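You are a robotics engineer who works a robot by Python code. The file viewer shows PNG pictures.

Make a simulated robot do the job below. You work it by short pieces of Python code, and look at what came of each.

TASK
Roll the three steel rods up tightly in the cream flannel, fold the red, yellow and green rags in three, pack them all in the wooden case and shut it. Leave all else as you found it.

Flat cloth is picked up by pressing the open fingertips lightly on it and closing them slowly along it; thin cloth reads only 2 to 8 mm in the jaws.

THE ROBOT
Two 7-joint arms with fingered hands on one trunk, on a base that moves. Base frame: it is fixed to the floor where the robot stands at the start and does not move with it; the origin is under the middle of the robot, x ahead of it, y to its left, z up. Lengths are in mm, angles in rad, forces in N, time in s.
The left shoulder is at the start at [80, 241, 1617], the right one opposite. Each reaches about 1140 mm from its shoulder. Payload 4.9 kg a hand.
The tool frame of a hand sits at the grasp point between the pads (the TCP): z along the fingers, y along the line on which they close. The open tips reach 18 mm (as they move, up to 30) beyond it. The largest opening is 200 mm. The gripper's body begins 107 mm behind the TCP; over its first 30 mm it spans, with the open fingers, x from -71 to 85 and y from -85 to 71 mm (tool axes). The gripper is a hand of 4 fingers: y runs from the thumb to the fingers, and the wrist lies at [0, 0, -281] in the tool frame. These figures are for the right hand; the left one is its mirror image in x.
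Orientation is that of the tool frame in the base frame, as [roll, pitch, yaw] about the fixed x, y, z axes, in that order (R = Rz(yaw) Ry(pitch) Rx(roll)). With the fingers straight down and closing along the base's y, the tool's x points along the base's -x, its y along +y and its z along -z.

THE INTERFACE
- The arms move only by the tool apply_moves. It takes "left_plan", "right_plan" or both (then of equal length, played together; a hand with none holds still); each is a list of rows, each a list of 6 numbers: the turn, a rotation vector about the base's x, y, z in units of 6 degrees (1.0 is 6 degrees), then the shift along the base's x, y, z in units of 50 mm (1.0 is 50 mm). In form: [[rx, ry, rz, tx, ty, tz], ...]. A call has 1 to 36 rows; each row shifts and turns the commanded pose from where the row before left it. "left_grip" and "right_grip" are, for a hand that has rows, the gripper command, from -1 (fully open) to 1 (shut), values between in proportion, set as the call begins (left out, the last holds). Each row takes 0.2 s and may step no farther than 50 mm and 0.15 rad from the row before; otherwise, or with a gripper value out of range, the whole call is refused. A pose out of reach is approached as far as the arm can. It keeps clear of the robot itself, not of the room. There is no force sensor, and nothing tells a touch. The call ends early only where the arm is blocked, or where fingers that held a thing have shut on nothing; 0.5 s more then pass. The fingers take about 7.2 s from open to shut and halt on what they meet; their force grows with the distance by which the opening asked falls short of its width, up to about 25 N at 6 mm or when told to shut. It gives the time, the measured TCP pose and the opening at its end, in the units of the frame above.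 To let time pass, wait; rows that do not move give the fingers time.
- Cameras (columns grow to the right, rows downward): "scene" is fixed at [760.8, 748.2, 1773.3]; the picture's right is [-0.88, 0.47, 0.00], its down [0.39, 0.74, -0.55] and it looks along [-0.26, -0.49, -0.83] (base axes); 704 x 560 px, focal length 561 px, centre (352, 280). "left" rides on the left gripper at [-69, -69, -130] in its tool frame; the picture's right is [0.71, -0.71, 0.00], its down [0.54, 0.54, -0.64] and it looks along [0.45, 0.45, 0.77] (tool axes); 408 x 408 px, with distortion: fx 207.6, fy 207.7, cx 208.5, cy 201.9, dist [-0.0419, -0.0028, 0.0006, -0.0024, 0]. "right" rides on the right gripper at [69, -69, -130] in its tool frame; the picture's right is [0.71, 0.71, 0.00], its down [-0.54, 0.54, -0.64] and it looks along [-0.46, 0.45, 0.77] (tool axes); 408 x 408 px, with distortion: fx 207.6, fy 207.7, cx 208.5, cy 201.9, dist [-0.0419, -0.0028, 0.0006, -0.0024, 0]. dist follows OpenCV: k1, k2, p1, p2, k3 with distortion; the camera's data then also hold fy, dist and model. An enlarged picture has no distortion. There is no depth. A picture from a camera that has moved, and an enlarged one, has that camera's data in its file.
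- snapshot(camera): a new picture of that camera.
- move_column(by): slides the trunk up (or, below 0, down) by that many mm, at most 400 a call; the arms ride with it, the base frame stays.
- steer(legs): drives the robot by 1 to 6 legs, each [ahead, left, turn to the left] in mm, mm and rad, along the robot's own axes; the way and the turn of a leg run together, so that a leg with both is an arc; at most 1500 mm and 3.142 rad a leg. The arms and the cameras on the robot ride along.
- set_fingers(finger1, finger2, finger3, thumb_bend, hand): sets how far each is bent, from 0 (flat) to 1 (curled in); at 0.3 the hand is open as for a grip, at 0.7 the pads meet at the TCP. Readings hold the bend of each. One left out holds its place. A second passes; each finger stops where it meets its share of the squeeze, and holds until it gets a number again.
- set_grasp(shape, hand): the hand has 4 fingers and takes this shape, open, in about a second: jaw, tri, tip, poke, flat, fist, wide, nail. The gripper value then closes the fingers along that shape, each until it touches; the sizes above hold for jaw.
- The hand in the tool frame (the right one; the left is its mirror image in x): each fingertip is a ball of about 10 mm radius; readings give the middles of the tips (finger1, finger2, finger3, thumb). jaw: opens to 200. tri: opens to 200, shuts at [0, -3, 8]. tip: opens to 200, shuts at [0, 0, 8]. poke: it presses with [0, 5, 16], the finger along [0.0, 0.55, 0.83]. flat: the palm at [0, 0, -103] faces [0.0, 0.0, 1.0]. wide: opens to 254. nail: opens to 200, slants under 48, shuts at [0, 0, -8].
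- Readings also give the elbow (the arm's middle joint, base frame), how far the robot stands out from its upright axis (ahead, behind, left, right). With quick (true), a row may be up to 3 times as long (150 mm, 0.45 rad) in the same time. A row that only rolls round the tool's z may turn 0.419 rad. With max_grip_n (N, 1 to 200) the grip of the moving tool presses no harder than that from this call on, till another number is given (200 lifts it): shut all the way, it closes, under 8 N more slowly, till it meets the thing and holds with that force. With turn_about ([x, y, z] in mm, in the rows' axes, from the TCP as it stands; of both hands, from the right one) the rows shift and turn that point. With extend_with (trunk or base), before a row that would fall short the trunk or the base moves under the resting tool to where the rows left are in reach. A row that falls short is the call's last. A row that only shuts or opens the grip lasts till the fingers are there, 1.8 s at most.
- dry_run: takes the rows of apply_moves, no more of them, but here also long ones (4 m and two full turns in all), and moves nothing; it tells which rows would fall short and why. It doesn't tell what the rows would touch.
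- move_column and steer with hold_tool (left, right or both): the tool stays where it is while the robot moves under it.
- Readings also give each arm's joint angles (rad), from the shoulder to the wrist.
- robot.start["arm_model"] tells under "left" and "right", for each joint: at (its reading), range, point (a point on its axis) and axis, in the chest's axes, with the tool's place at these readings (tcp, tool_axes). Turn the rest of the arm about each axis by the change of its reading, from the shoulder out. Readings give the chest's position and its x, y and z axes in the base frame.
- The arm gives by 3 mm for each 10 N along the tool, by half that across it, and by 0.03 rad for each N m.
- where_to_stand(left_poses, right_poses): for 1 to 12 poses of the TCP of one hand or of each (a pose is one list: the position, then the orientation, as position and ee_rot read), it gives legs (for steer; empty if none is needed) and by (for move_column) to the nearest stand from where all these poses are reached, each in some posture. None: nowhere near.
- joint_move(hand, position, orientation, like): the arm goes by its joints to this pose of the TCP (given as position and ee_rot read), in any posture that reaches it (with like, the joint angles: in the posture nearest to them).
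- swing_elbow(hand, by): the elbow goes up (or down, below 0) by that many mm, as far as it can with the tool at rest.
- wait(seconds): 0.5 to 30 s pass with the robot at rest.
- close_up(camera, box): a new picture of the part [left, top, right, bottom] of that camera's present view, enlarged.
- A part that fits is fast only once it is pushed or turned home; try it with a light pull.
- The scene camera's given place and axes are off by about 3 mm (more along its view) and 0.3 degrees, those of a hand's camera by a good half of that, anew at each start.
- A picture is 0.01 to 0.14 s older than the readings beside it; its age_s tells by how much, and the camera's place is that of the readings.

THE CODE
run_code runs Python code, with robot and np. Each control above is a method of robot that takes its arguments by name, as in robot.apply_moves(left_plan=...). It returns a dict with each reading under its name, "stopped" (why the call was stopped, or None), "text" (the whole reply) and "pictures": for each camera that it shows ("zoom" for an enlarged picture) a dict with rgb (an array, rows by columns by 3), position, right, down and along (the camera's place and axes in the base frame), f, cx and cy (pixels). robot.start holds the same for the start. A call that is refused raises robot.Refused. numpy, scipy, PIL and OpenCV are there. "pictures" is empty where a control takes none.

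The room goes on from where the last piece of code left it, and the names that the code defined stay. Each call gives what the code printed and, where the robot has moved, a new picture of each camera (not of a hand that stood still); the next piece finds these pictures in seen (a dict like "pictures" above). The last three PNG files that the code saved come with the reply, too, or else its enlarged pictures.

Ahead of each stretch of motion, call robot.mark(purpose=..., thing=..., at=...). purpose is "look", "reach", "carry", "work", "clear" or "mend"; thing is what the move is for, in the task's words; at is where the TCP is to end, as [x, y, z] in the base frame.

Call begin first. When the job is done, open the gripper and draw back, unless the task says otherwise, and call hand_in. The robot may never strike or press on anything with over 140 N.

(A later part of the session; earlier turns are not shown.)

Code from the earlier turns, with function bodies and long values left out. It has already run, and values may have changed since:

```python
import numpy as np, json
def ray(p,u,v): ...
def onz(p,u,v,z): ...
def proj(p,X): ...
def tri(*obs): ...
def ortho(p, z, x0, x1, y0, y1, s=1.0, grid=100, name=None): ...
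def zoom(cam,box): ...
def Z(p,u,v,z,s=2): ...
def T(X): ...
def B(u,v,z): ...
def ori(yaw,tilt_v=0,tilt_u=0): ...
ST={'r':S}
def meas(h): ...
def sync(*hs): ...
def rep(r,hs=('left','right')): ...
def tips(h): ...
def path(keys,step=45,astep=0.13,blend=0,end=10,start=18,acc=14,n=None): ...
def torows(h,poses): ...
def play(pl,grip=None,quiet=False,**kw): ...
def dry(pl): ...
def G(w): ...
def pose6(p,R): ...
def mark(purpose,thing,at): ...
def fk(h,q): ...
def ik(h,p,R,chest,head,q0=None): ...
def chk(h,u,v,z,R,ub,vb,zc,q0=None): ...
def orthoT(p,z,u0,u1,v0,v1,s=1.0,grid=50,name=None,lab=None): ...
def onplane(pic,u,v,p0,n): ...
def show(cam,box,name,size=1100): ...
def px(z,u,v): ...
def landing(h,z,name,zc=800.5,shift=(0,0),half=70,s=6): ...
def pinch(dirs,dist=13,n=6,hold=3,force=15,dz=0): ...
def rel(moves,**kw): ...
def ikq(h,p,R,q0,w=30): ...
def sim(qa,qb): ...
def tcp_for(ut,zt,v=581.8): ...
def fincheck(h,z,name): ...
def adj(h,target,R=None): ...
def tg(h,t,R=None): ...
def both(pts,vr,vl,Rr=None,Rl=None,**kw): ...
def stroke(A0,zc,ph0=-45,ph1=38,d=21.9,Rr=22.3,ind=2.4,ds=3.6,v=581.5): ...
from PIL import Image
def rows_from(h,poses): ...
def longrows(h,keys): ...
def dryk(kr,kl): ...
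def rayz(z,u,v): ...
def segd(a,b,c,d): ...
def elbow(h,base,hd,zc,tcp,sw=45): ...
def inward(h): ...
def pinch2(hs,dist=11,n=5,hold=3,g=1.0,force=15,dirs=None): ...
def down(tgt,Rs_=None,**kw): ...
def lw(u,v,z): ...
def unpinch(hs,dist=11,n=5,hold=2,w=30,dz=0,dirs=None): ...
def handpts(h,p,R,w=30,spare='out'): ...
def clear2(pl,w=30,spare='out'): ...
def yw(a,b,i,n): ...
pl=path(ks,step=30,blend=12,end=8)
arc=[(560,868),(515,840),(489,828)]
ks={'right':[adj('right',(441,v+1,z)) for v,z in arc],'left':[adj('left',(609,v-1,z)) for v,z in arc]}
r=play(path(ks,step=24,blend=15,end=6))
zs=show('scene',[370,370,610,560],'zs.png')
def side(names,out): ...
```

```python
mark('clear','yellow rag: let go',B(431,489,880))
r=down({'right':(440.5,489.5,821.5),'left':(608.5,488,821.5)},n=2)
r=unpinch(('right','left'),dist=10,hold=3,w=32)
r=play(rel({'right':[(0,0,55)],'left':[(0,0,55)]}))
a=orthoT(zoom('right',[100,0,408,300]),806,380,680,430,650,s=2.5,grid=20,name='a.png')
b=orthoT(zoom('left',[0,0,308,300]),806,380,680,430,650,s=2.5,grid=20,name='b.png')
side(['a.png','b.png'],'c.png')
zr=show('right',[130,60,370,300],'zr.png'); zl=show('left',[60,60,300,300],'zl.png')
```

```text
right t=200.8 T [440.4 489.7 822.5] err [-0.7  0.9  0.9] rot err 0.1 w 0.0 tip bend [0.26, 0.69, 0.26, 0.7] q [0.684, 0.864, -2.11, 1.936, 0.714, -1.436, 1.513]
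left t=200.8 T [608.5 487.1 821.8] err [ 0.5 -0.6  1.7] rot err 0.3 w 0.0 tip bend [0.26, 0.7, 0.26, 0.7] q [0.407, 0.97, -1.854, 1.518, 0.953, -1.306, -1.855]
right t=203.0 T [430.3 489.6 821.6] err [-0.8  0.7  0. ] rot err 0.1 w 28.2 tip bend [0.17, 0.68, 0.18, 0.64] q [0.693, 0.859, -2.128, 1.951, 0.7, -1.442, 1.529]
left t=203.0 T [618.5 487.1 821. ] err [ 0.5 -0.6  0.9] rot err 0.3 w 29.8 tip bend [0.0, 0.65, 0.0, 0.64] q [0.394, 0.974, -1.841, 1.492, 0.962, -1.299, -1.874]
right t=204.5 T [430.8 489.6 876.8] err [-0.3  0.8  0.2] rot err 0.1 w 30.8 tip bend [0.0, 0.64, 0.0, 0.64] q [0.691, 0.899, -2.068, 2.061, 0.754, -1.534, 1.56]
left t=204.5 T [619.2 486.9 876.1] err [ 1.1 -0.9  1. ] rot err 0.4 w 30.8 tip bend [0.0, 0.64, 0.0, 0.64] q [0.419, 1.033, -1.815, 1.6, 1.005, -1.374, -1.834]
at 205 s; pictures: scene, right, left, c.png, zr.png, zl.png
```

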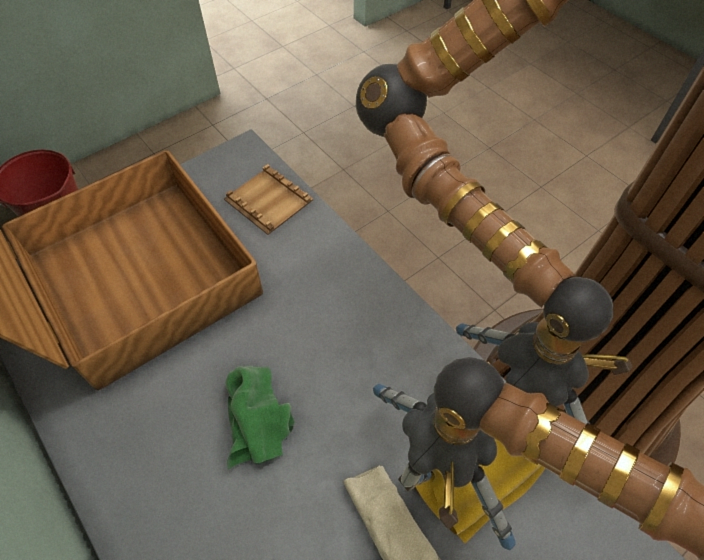

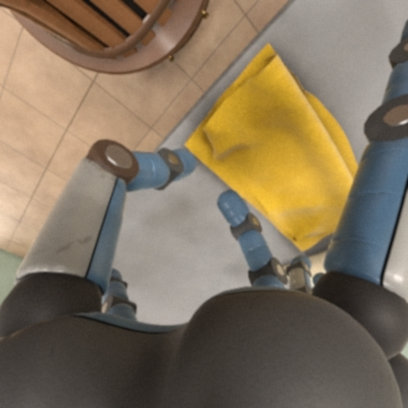

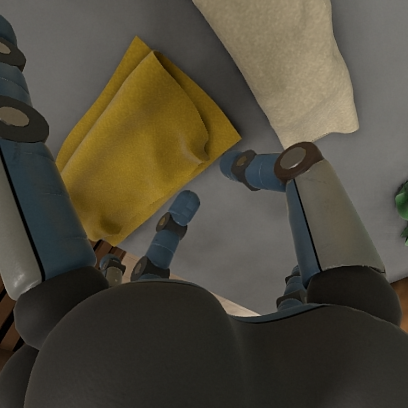

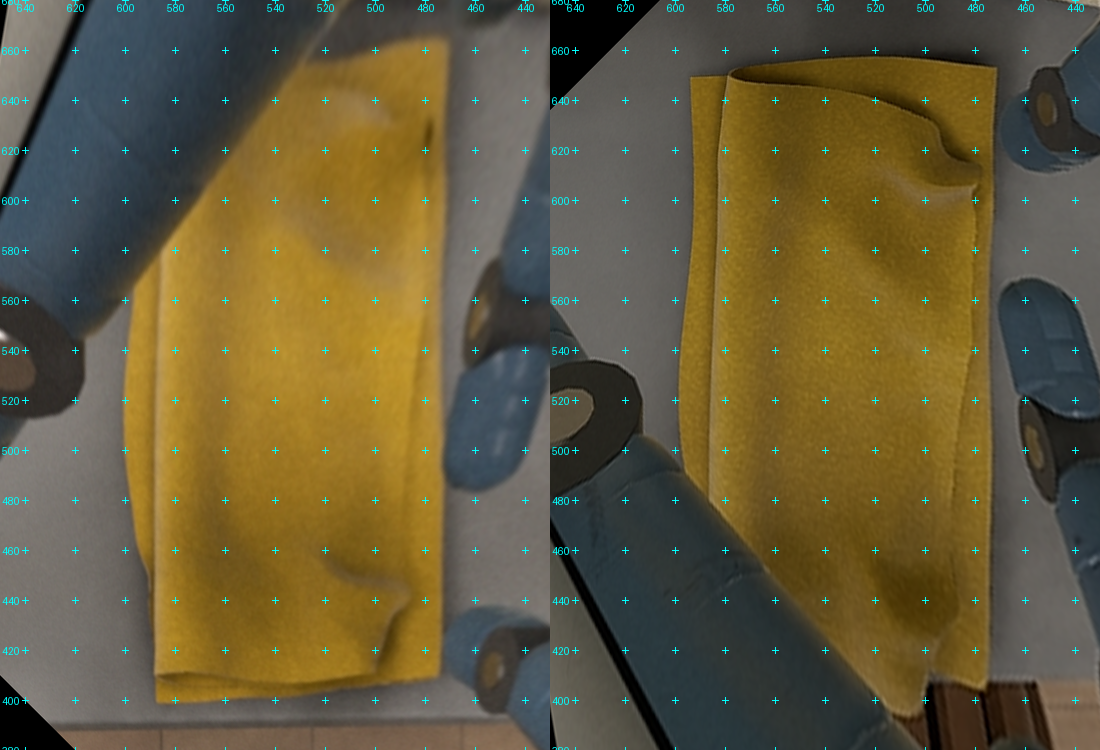

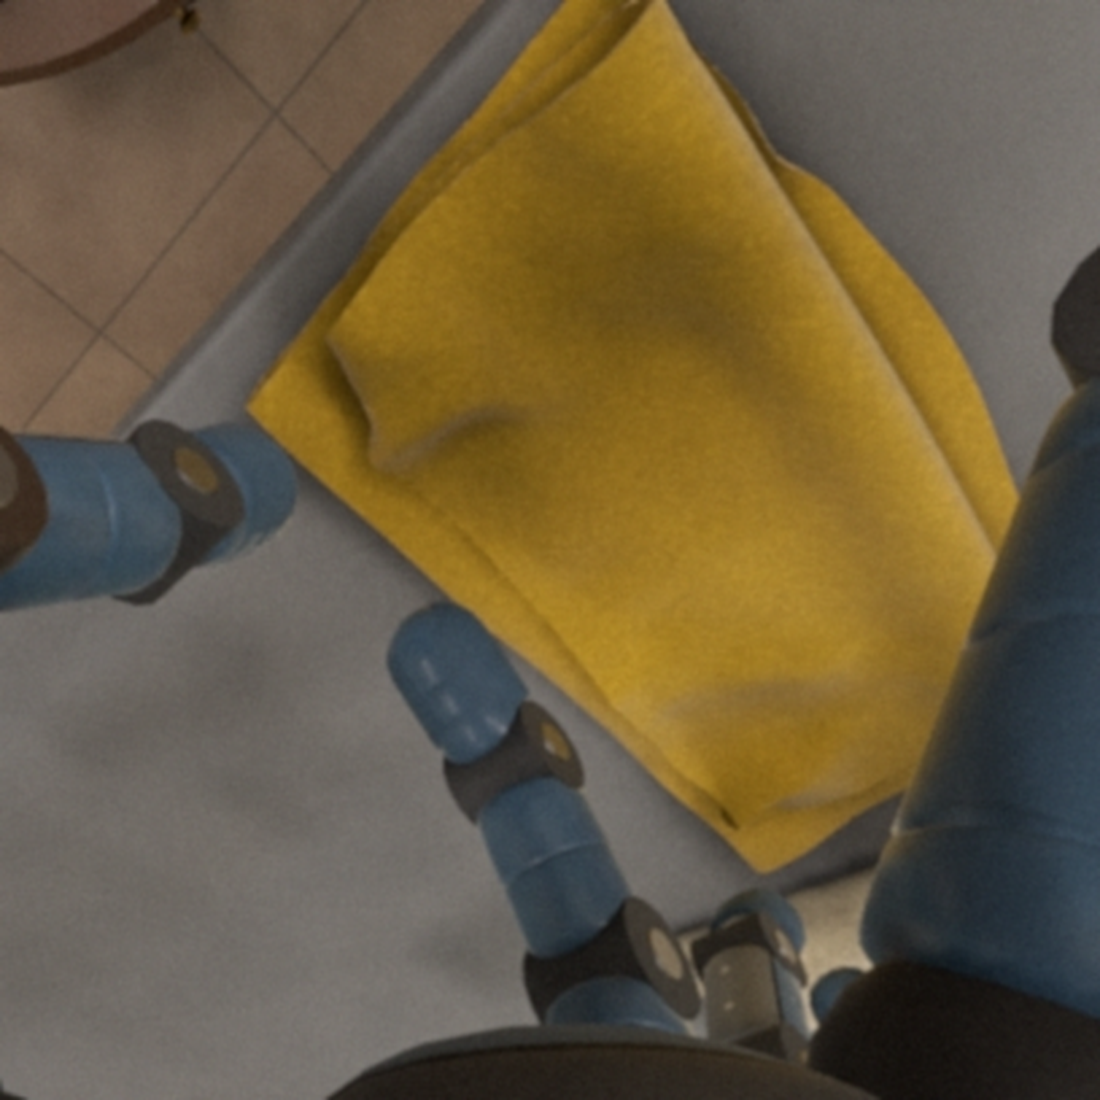

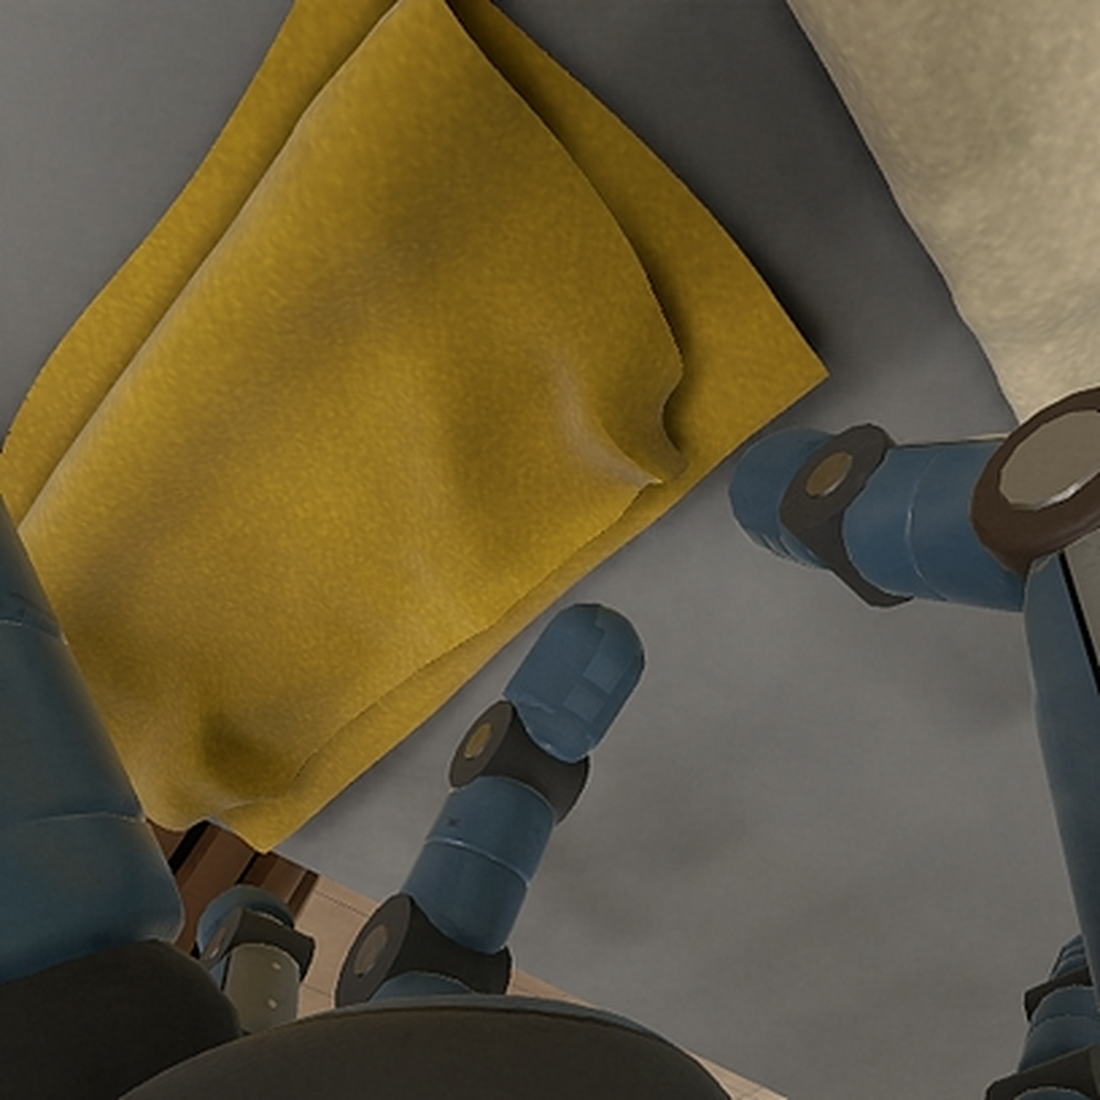

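```python
zg=show('scene',[205,360,315,478],'zg.png',1200)
import cv2
def enh(z,name,size=1200,gain=1.0):
    g=z['rgb'].astype(np.float32); L=g[...,1]
    L=cv2.GaussianBlur(L,(0,0),0.8)
    lo,hi=np.percentile(L,0.5),np.percentile(L,99.5)
    o=np.clip((g-lo*0.7)/(hi-lo*0.7),0,1)*255
    im=Image.fromarray(o.astype(np.uint8)); k=size/max(im.size); im.resize((int(im.width*k),int(im.height*k)),Image.LANCZOS).save(name)
zg2=zoom('scene',[218,420,298,478]); enh(zg2,'zg2.png')
zl=show('left',[370,150,408,260],'zl.png',800)
```

```text
at 205 s; pictures: zg.png, zg2.png, zl.png
```

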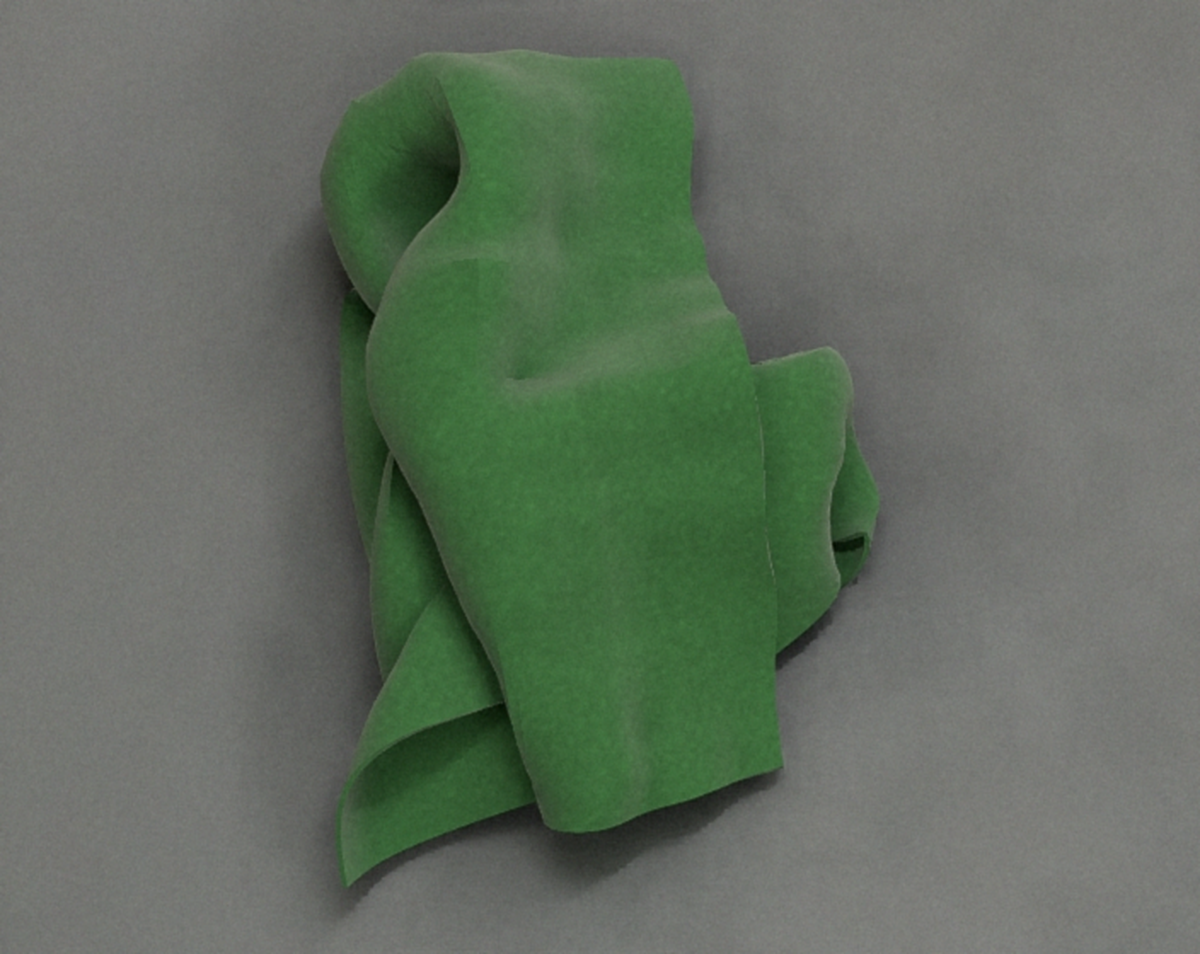

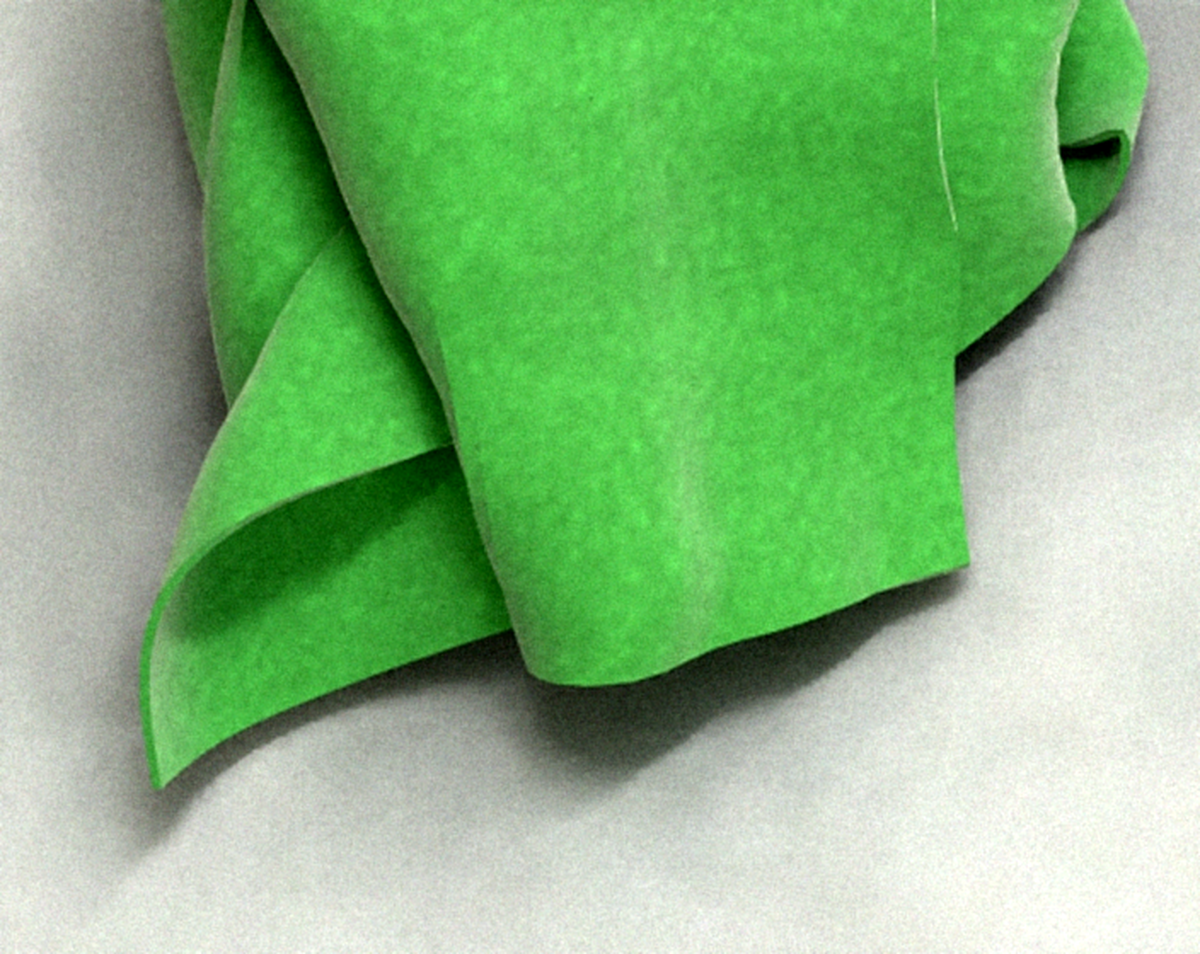

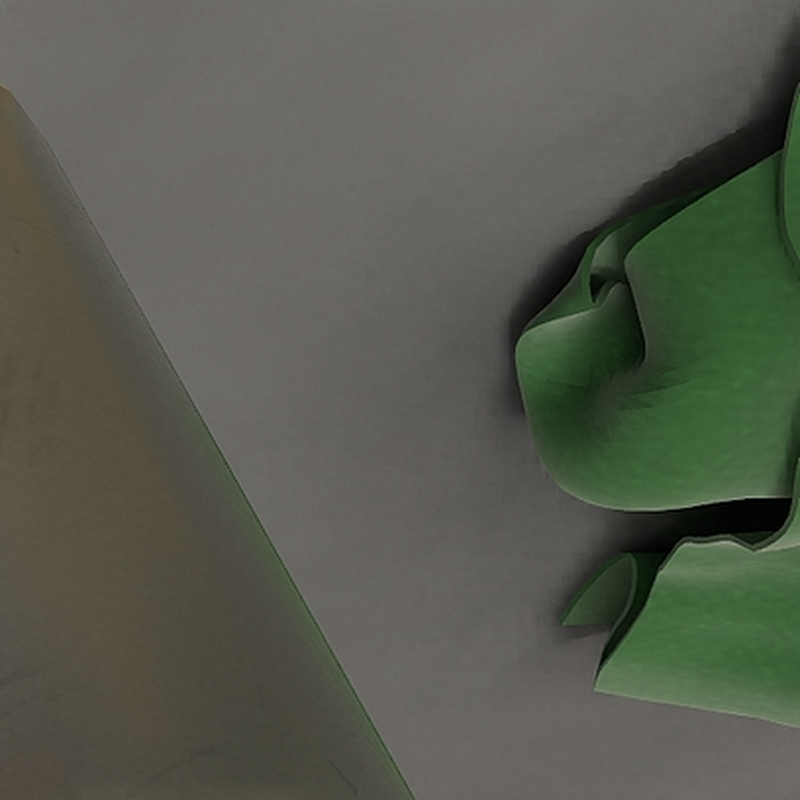

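```python
mark('reach','green rag: its top corner',B(720,385,925))
r=robot.steer(legs=[[25,-266,0]],hold_tool='left'); ST['r']=r; sync('right','left')
print(r['stopped'],T(r['chest position']),r['robot x, y, heading'],T(meas('right')[0]),T(meas('left')[0]))
pl=path({'right':[tg('right',(560,150,910),ori(-40)),tg('right',(640,110,930),ori(-5))],
         'left':[tg('left',(715,385,925),ori(-205))]},blend=40,astep=0.14)
print(len(pl['right']),clear2(pl)); d=dry(pl)
```

```text
None [  60.4  243.7 1497.5] [11.1, 250.7, 0.175] [455.  226.8 877. ] [617.8 490.6 875.7]
Traceback (most recent call last):
  File "code91", line 5, in <module>
    pl=path({'right':[tg('right',(560,150,910),ori(-40)),tg('right',(640,110,930),ori(-5))],
  File "code6", line 25, in path
    seg=[max(1e-3,max(max(np.linalg.norm(K[h][i+1][0]-K[h][i][0]),(K[h][i+1][1]*K[h][i][1].inv()).magnitude()*step/astep) for h in hs)) for i in range(m-1)]
                  ~~~^^^^^^^^^^^^^^^^^^^^^^^^^^^^^^^^^^^^^^^^^^^^^^^^^^^^^^^^^^^^^^^^^^^^^^^^^^^^^^^^^^^^^^^^^^^^^^^^^^^^^^^^^^^^^^^^^
  File "code6", line 25, in <genexpr>
    seg=[max(1e-3,max(max(np.linalg.norm(K[h][i+1][0]-K[h][i][0]),(K[h][i+1][1]*K[h][i][1].inv()).magnitude()*step/astep) for h in hs)) for i in range(m-1)]
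                                         ~~~~^^^^^
IndexError: list index out of range
at 211 s; pictures: scene, right, left
```

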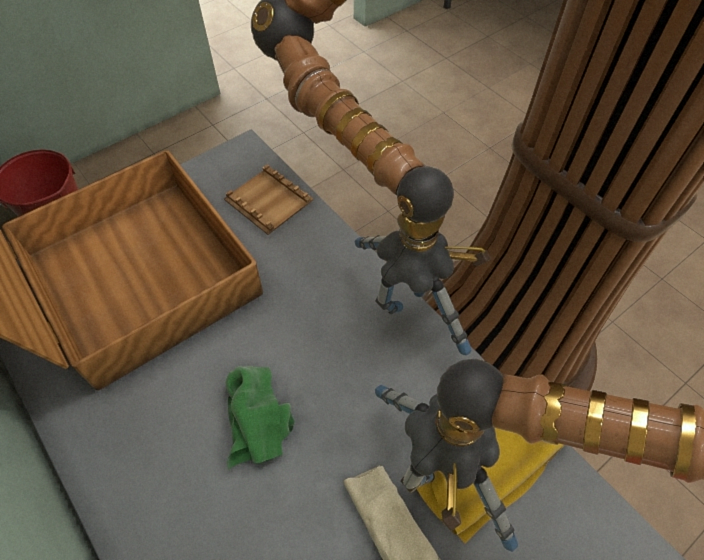

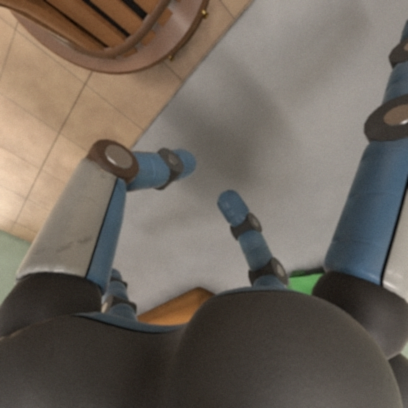

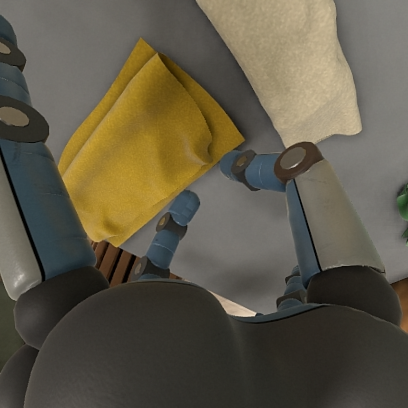

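```python
pl=path({'right':[tg('right',(550,165,910),ori(-45)),tg('right',(625,125,925),ori(-8))],
         'left':[tg('left',(668,440,905),ori(-238)),tg('left',(718,385,925),ori(-205))]},blend=40,astep=0.14)
print(len(pl['right']),clear2(pl))
r=play(pl)
gl=show('left',[90,110,310,330],'gl.png'); gr=show('right',[90,130,300,340],'gr.png')
```

```text
13 [136, 137, 140, 145, 151, 159, 167, 158, 147, 138, 133, 130, 130]
right t=213.6 T [625.9 123.7 925. ] err [ 0.3 -0.8 -0.4] rot err 0.2 w 30.8 tip bend [0.0, 0.64, 0.0, 0.64] q [0.651, 1.365, -2.08, 1.869, 1.194, -1.162, -0.079]
left t=213.6 T [718.  383.9 924. ] err [ 0.4 -1.1 -0.4] rot err 0.4 w 30.8 tip bend [0.0, 0.64, 0.0, 0.64] q [0.71, 0.995, -1.658, 1.613, 0.993, -1.522, -1.065]
at 214 s; pictures: scene, right, left, gl.png, gr.png
```

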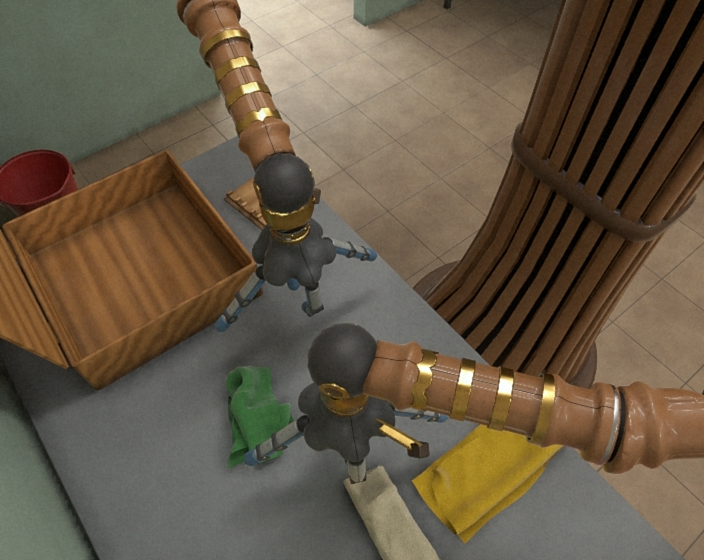

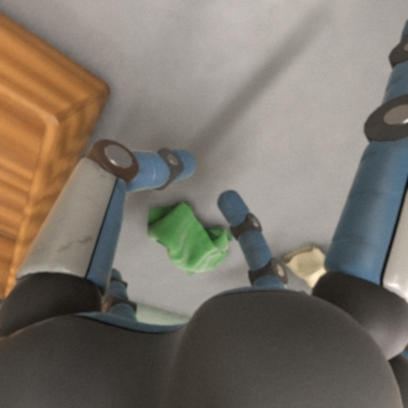

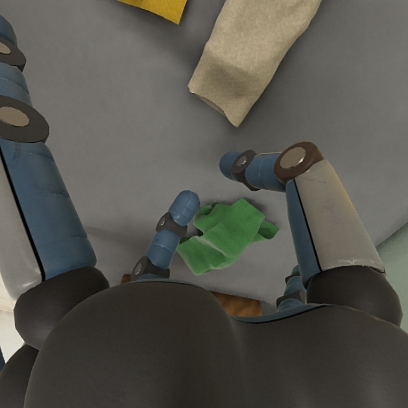

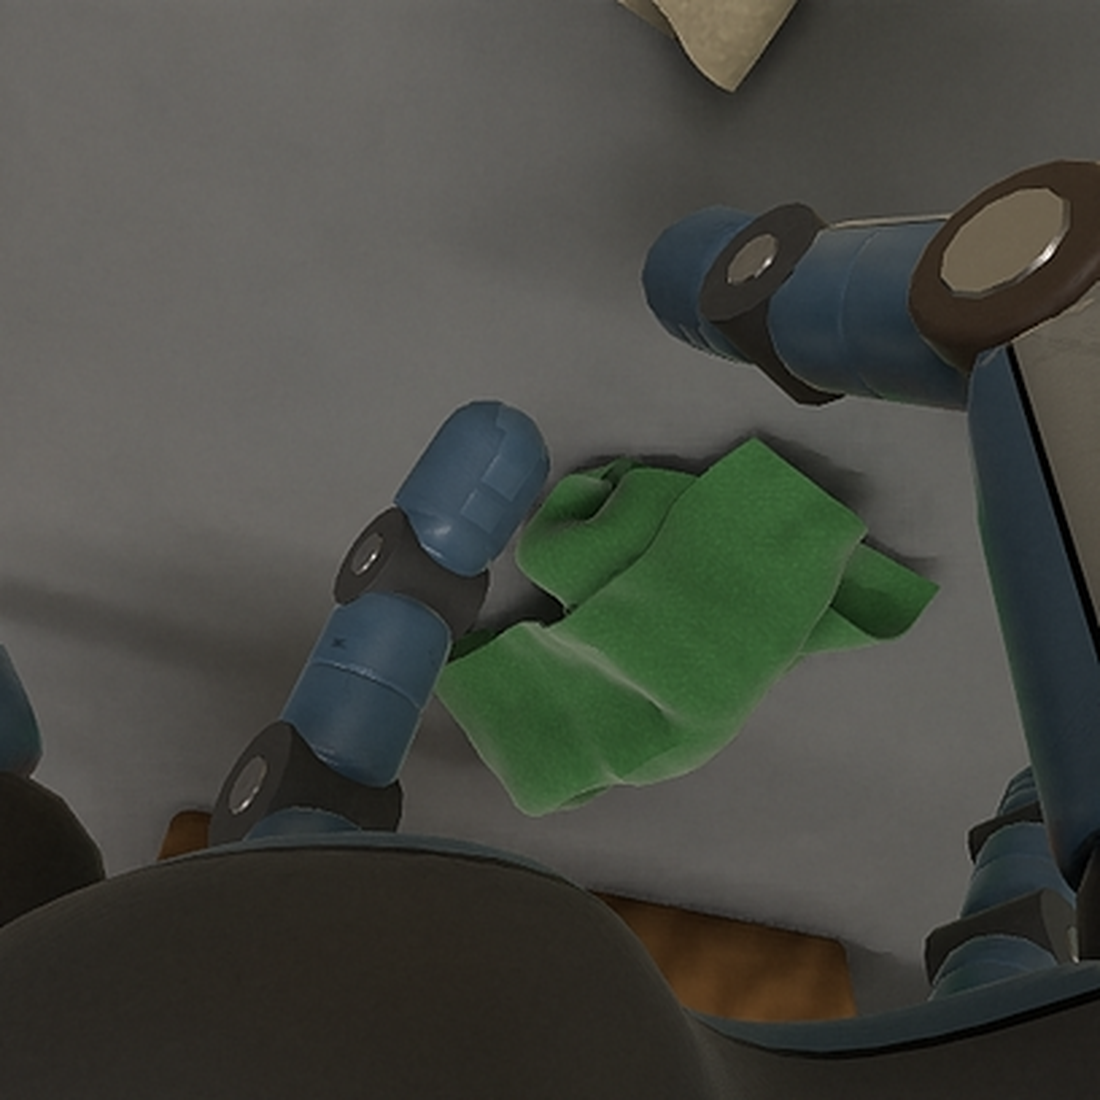

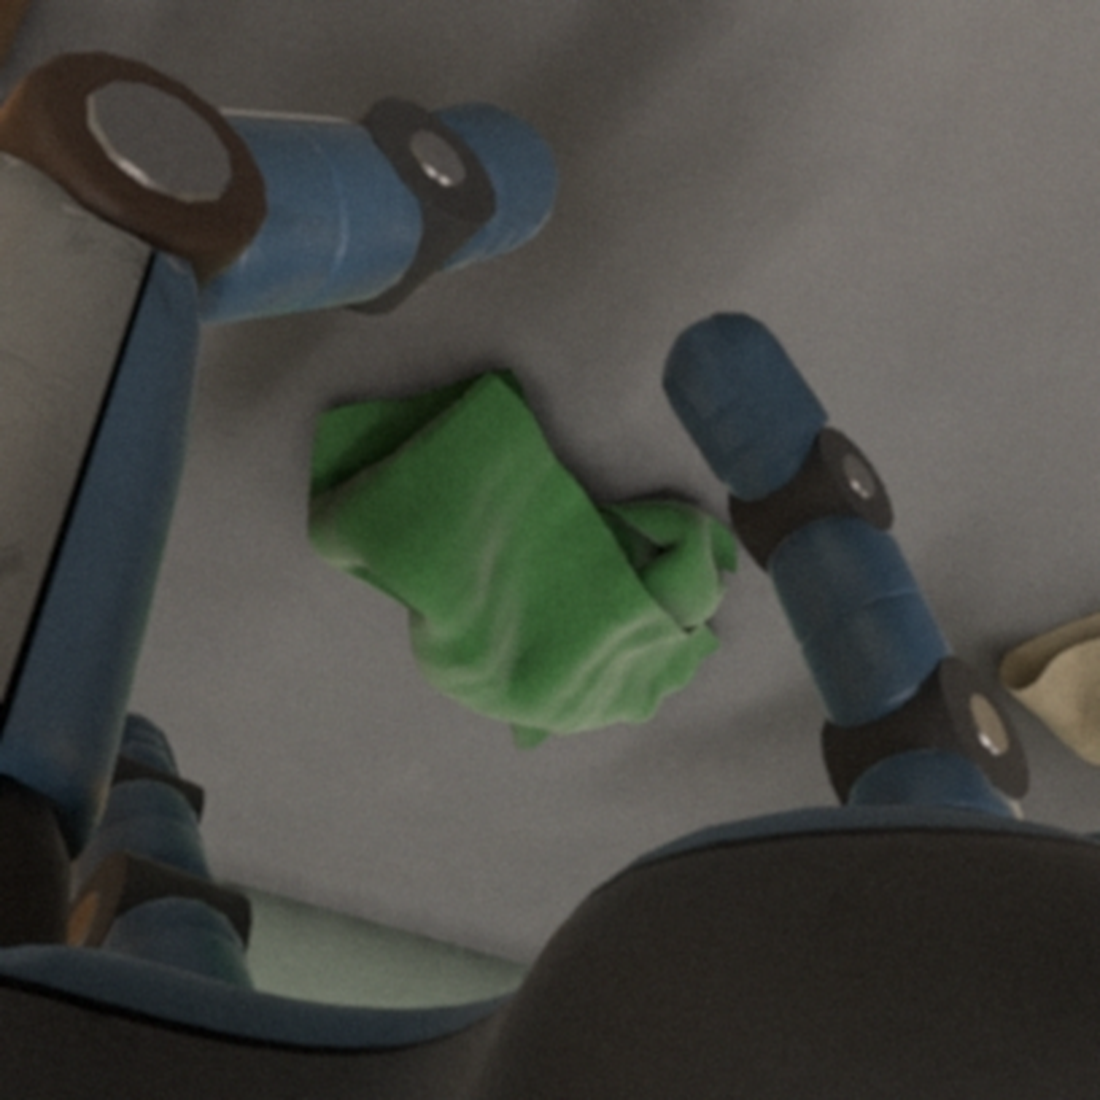

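```python
def tri2(*obs):
    A=np.zeros((3,3));b=np.zeros(3);rs=[]
    for z,u,v in obs:
        o,d=rayz(z,u,v);M=np.eye(3)-np.outer(d,d);A+=M;b+=M@o;rs.append((o,M))
    X=np.linalg.solve(A,b); return T(X).round(1),[round(float(np.linalg.norm(M@(X-o))),1) for o,M in rs]
print('C1',tri2((zg,782,768),(gl,754,438)),tri2((gl,754,438),(gr,718,645)))
print('C2',tri2((zg,346,886),(gl,938,586)))
print('curl',tri2((zg,548,828),(gl,868,528)))
print('bump',tri2((zg,733,315),(gl,548,625)))
print('foldcorner',tri2((zg,675,60),(gl,437,683)),tri2((gl,437,683),(gr,497,373)))
print('dimple',tri2((zg,512,380),(gl,672,720)))
print('lobe',tri2((zg,835,350),(gl,517,560)))
print('edge x lobe', tri2((zg,775,600),(gl,680,495)))
g2=show('left',[165,180,290,290],'g2.png'); g3=show('right',[135,190,245,285],'g3.png')
```

```text
C1 (array([799.2, 310.5, 812.2]), [1.0, 1.0]) (array([801.5, 305.5, 806.5]), [0.2, 0.2])
C2 (array([884.4, 277.1, 817.2]), [0.9, 0.9])
curl (array([845.6, 294.4, 820.3]), [0.1, 0.1])
bump (array([757.1, 232.8, 838.8]), [1.5, 1.5])
foldcorner (array([733. , 167.5, 822. ]), [3.2, 3.2]) (array([735.8, 158.1, 811.2]), [2.3, 2.3])
dimple (array([803.9, 223.7, 857.6]), [1.2, 1.2])
lobe (array([741.8, 248.4, 828.4]), [0.6, 0.6])
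edge x lobe (array([782.7, 284.5, 819.9]), [1.6, 1.6])
at 214 s; pictures: g2.png, g3.png
```

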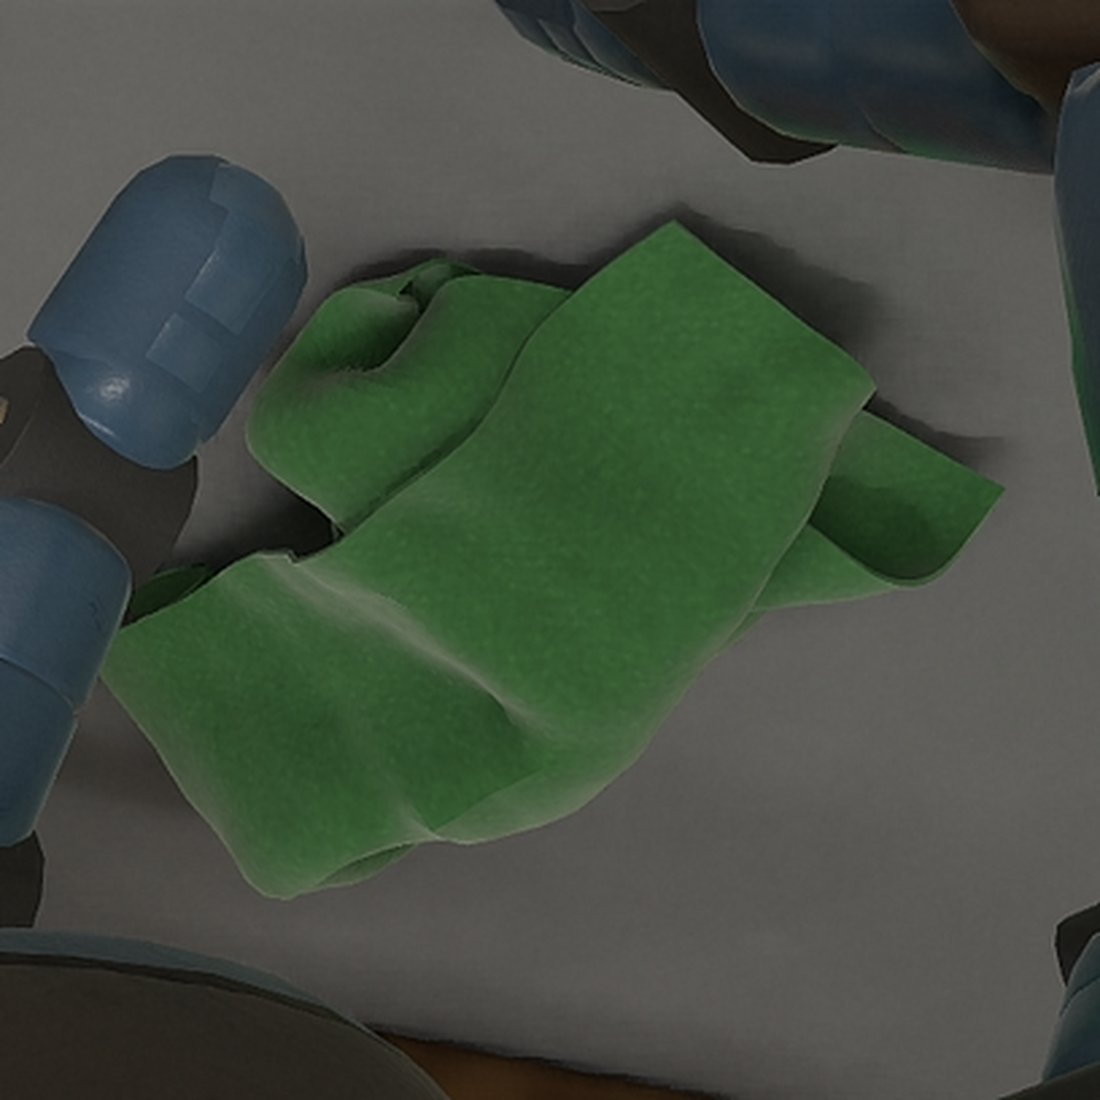

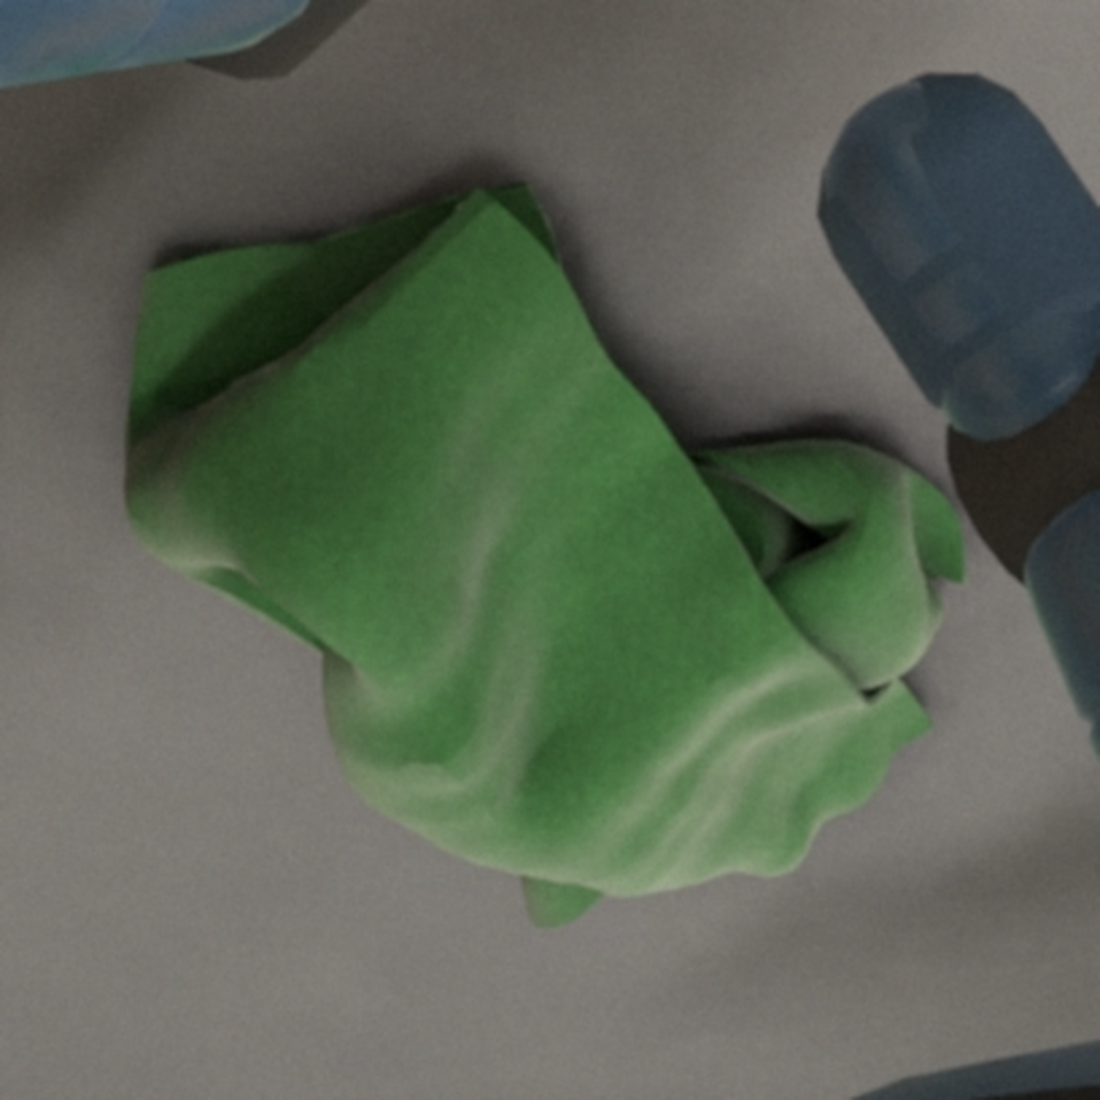

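```python
Rg=ori(-109.3)
dd=np.array([0.944,-0.33]); th=np.array([802.4,300.8]); c=th+22*dd
print(c)
mark('reach','green rag: its top corner',B(*c,818))
pl=path({'left':[tg('left',(800,325,915),ori(-135)),tg('left',(c[0],c[1]+2,885),ori(-111)),tg('left',(*c,858),Rg)]},blend=20,astep=0.14)
print(len(pl['left']),clear2(pl))
r=play(pl,grip={'left':G(24)})
zl=show('left',[120,80,320,280],'zl.png'); landing('left',zl,'ll.png',zc=812)
print(tips('left'))
```

```text
[823.2 293.5]
15 [129, 128, 130, 136, 134, 111, 89, 71, 61, 64, 76, 58, 48, 55, 61]
left t=217.7 T [822.8 292.5 858.4] err [ 0. -1.  1.] rot err 0.1 w 25.3 tip bend [0.0, 0.65, 0.0, 0.65] q [0.246, 0.88, -1.244, 1.016, 0.826, -1.44, 0.363]
[[774.8 154.8 871.7]
 [841.4 286.2 850.1]
 [870.  428.8 868.9]
 [801.9 300.  850. ]]
at 218 s; pictures: scene, left, zl.png, ll.png
```

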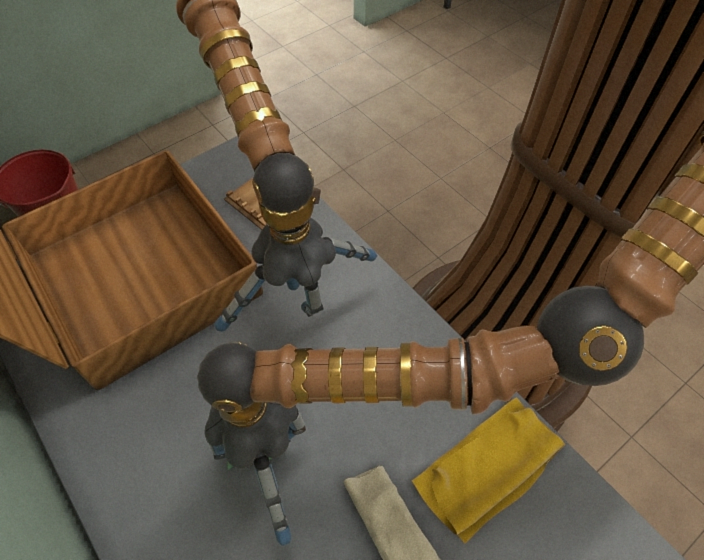

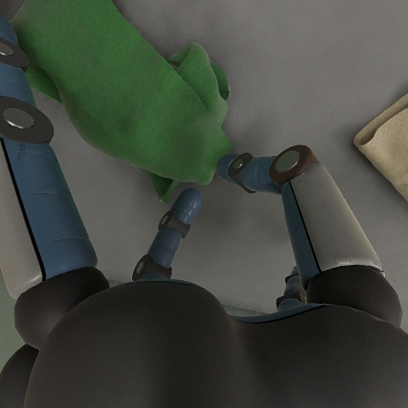

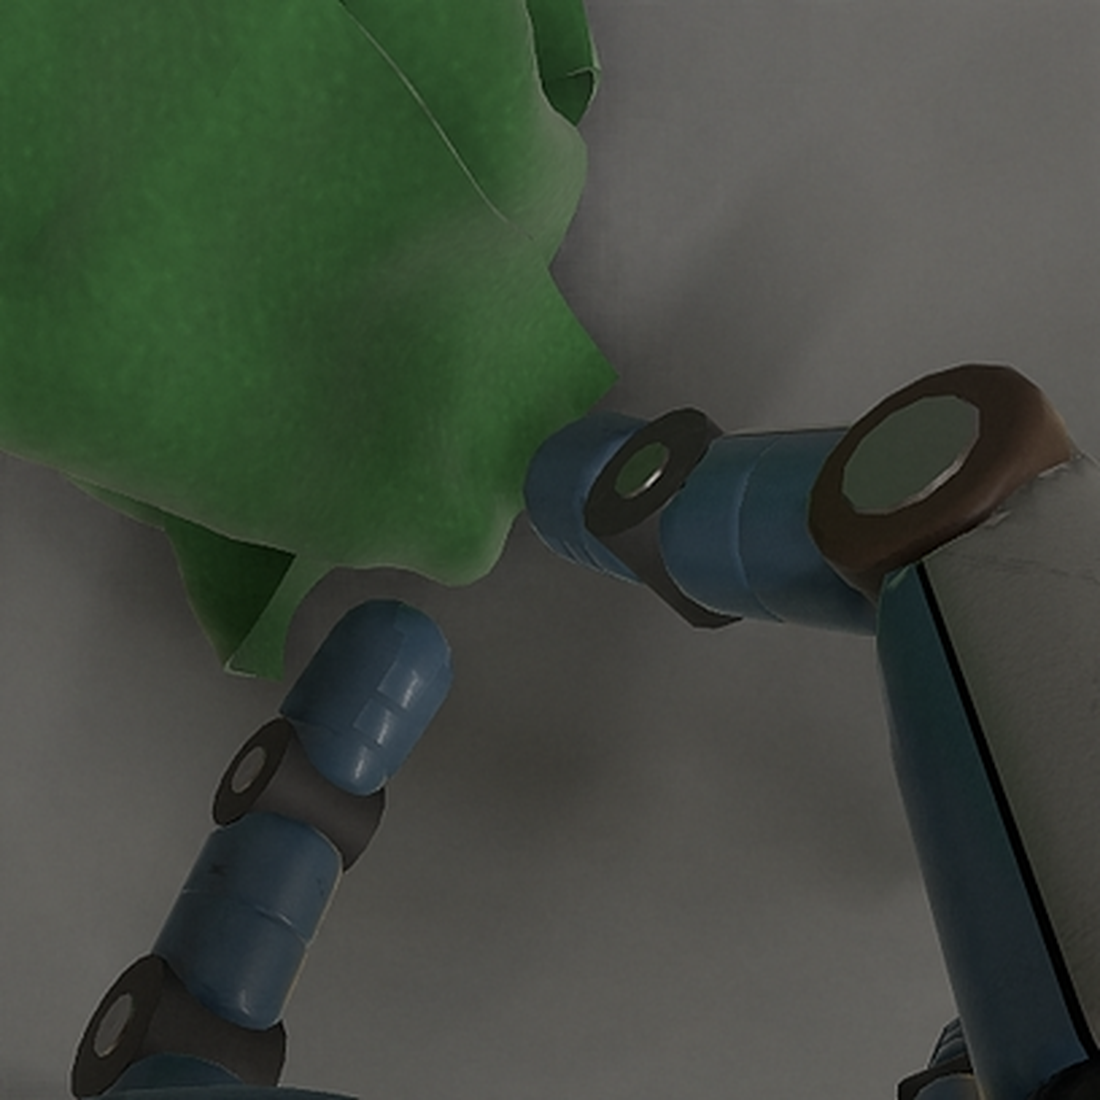

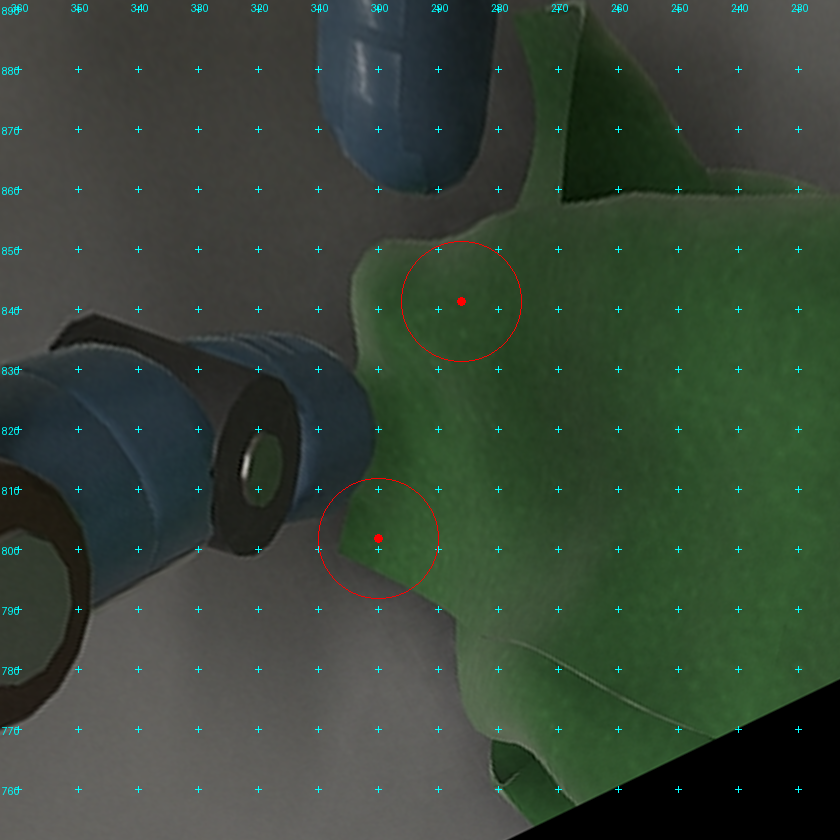

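```python
r=down({'left':(825,296,818.2)},{'left':ori(-105.5)},n=4)
print(tips('left'))
r=pinch2(('left',),dist=3,n=4,hold=3)
mark('work','green rag: lift it out by its corner',B(700,330,1050))
r=play(rel({'left':[(-5,8,55)]}))
zl=show('left',[60,20,340,300],'zl.png'); gr=show('right',[110,160,290,340],'gr.png')
```

```text
left t=219.0 T [824.6 296.3 819.4] err [-0.4 -0.7  2.2] rot err 0.6 w 25.6 tip bend [0.0, 0.65, 0.0, 0.65] q [0.192, 0.862, -1.213, 0.881, 0.82, -1.358, 0.365]
[[785.4 155.9 833.4]
 [843.5 291.2 811. ]
 [863.2 435.4 829.2]
 [804.  302.2 812.9]]
left t=221.7 T [827.7 295.8 821. ] err [-0.1 -0.4  3.8] rot err 0.4 w 0.0 tip bend [0.21, 0.69, 0.19, 0.7] q [0.188, 0.866, -1.211, 0.878, 0.819, -1.354, 0.363]
left t=223.0 T [822.2 304.1 873.1] err [-0.7 -0.2  0.9] rot err 0.3 w 0.0 tip bend [0.26, 0.69, 0.2, 0.7] q [0.286, 0.876, -1.237, 1.072, 0.819, -1.477, 0.422]
at 223 s; pictures: scene, left, zl.png, gr.png
```

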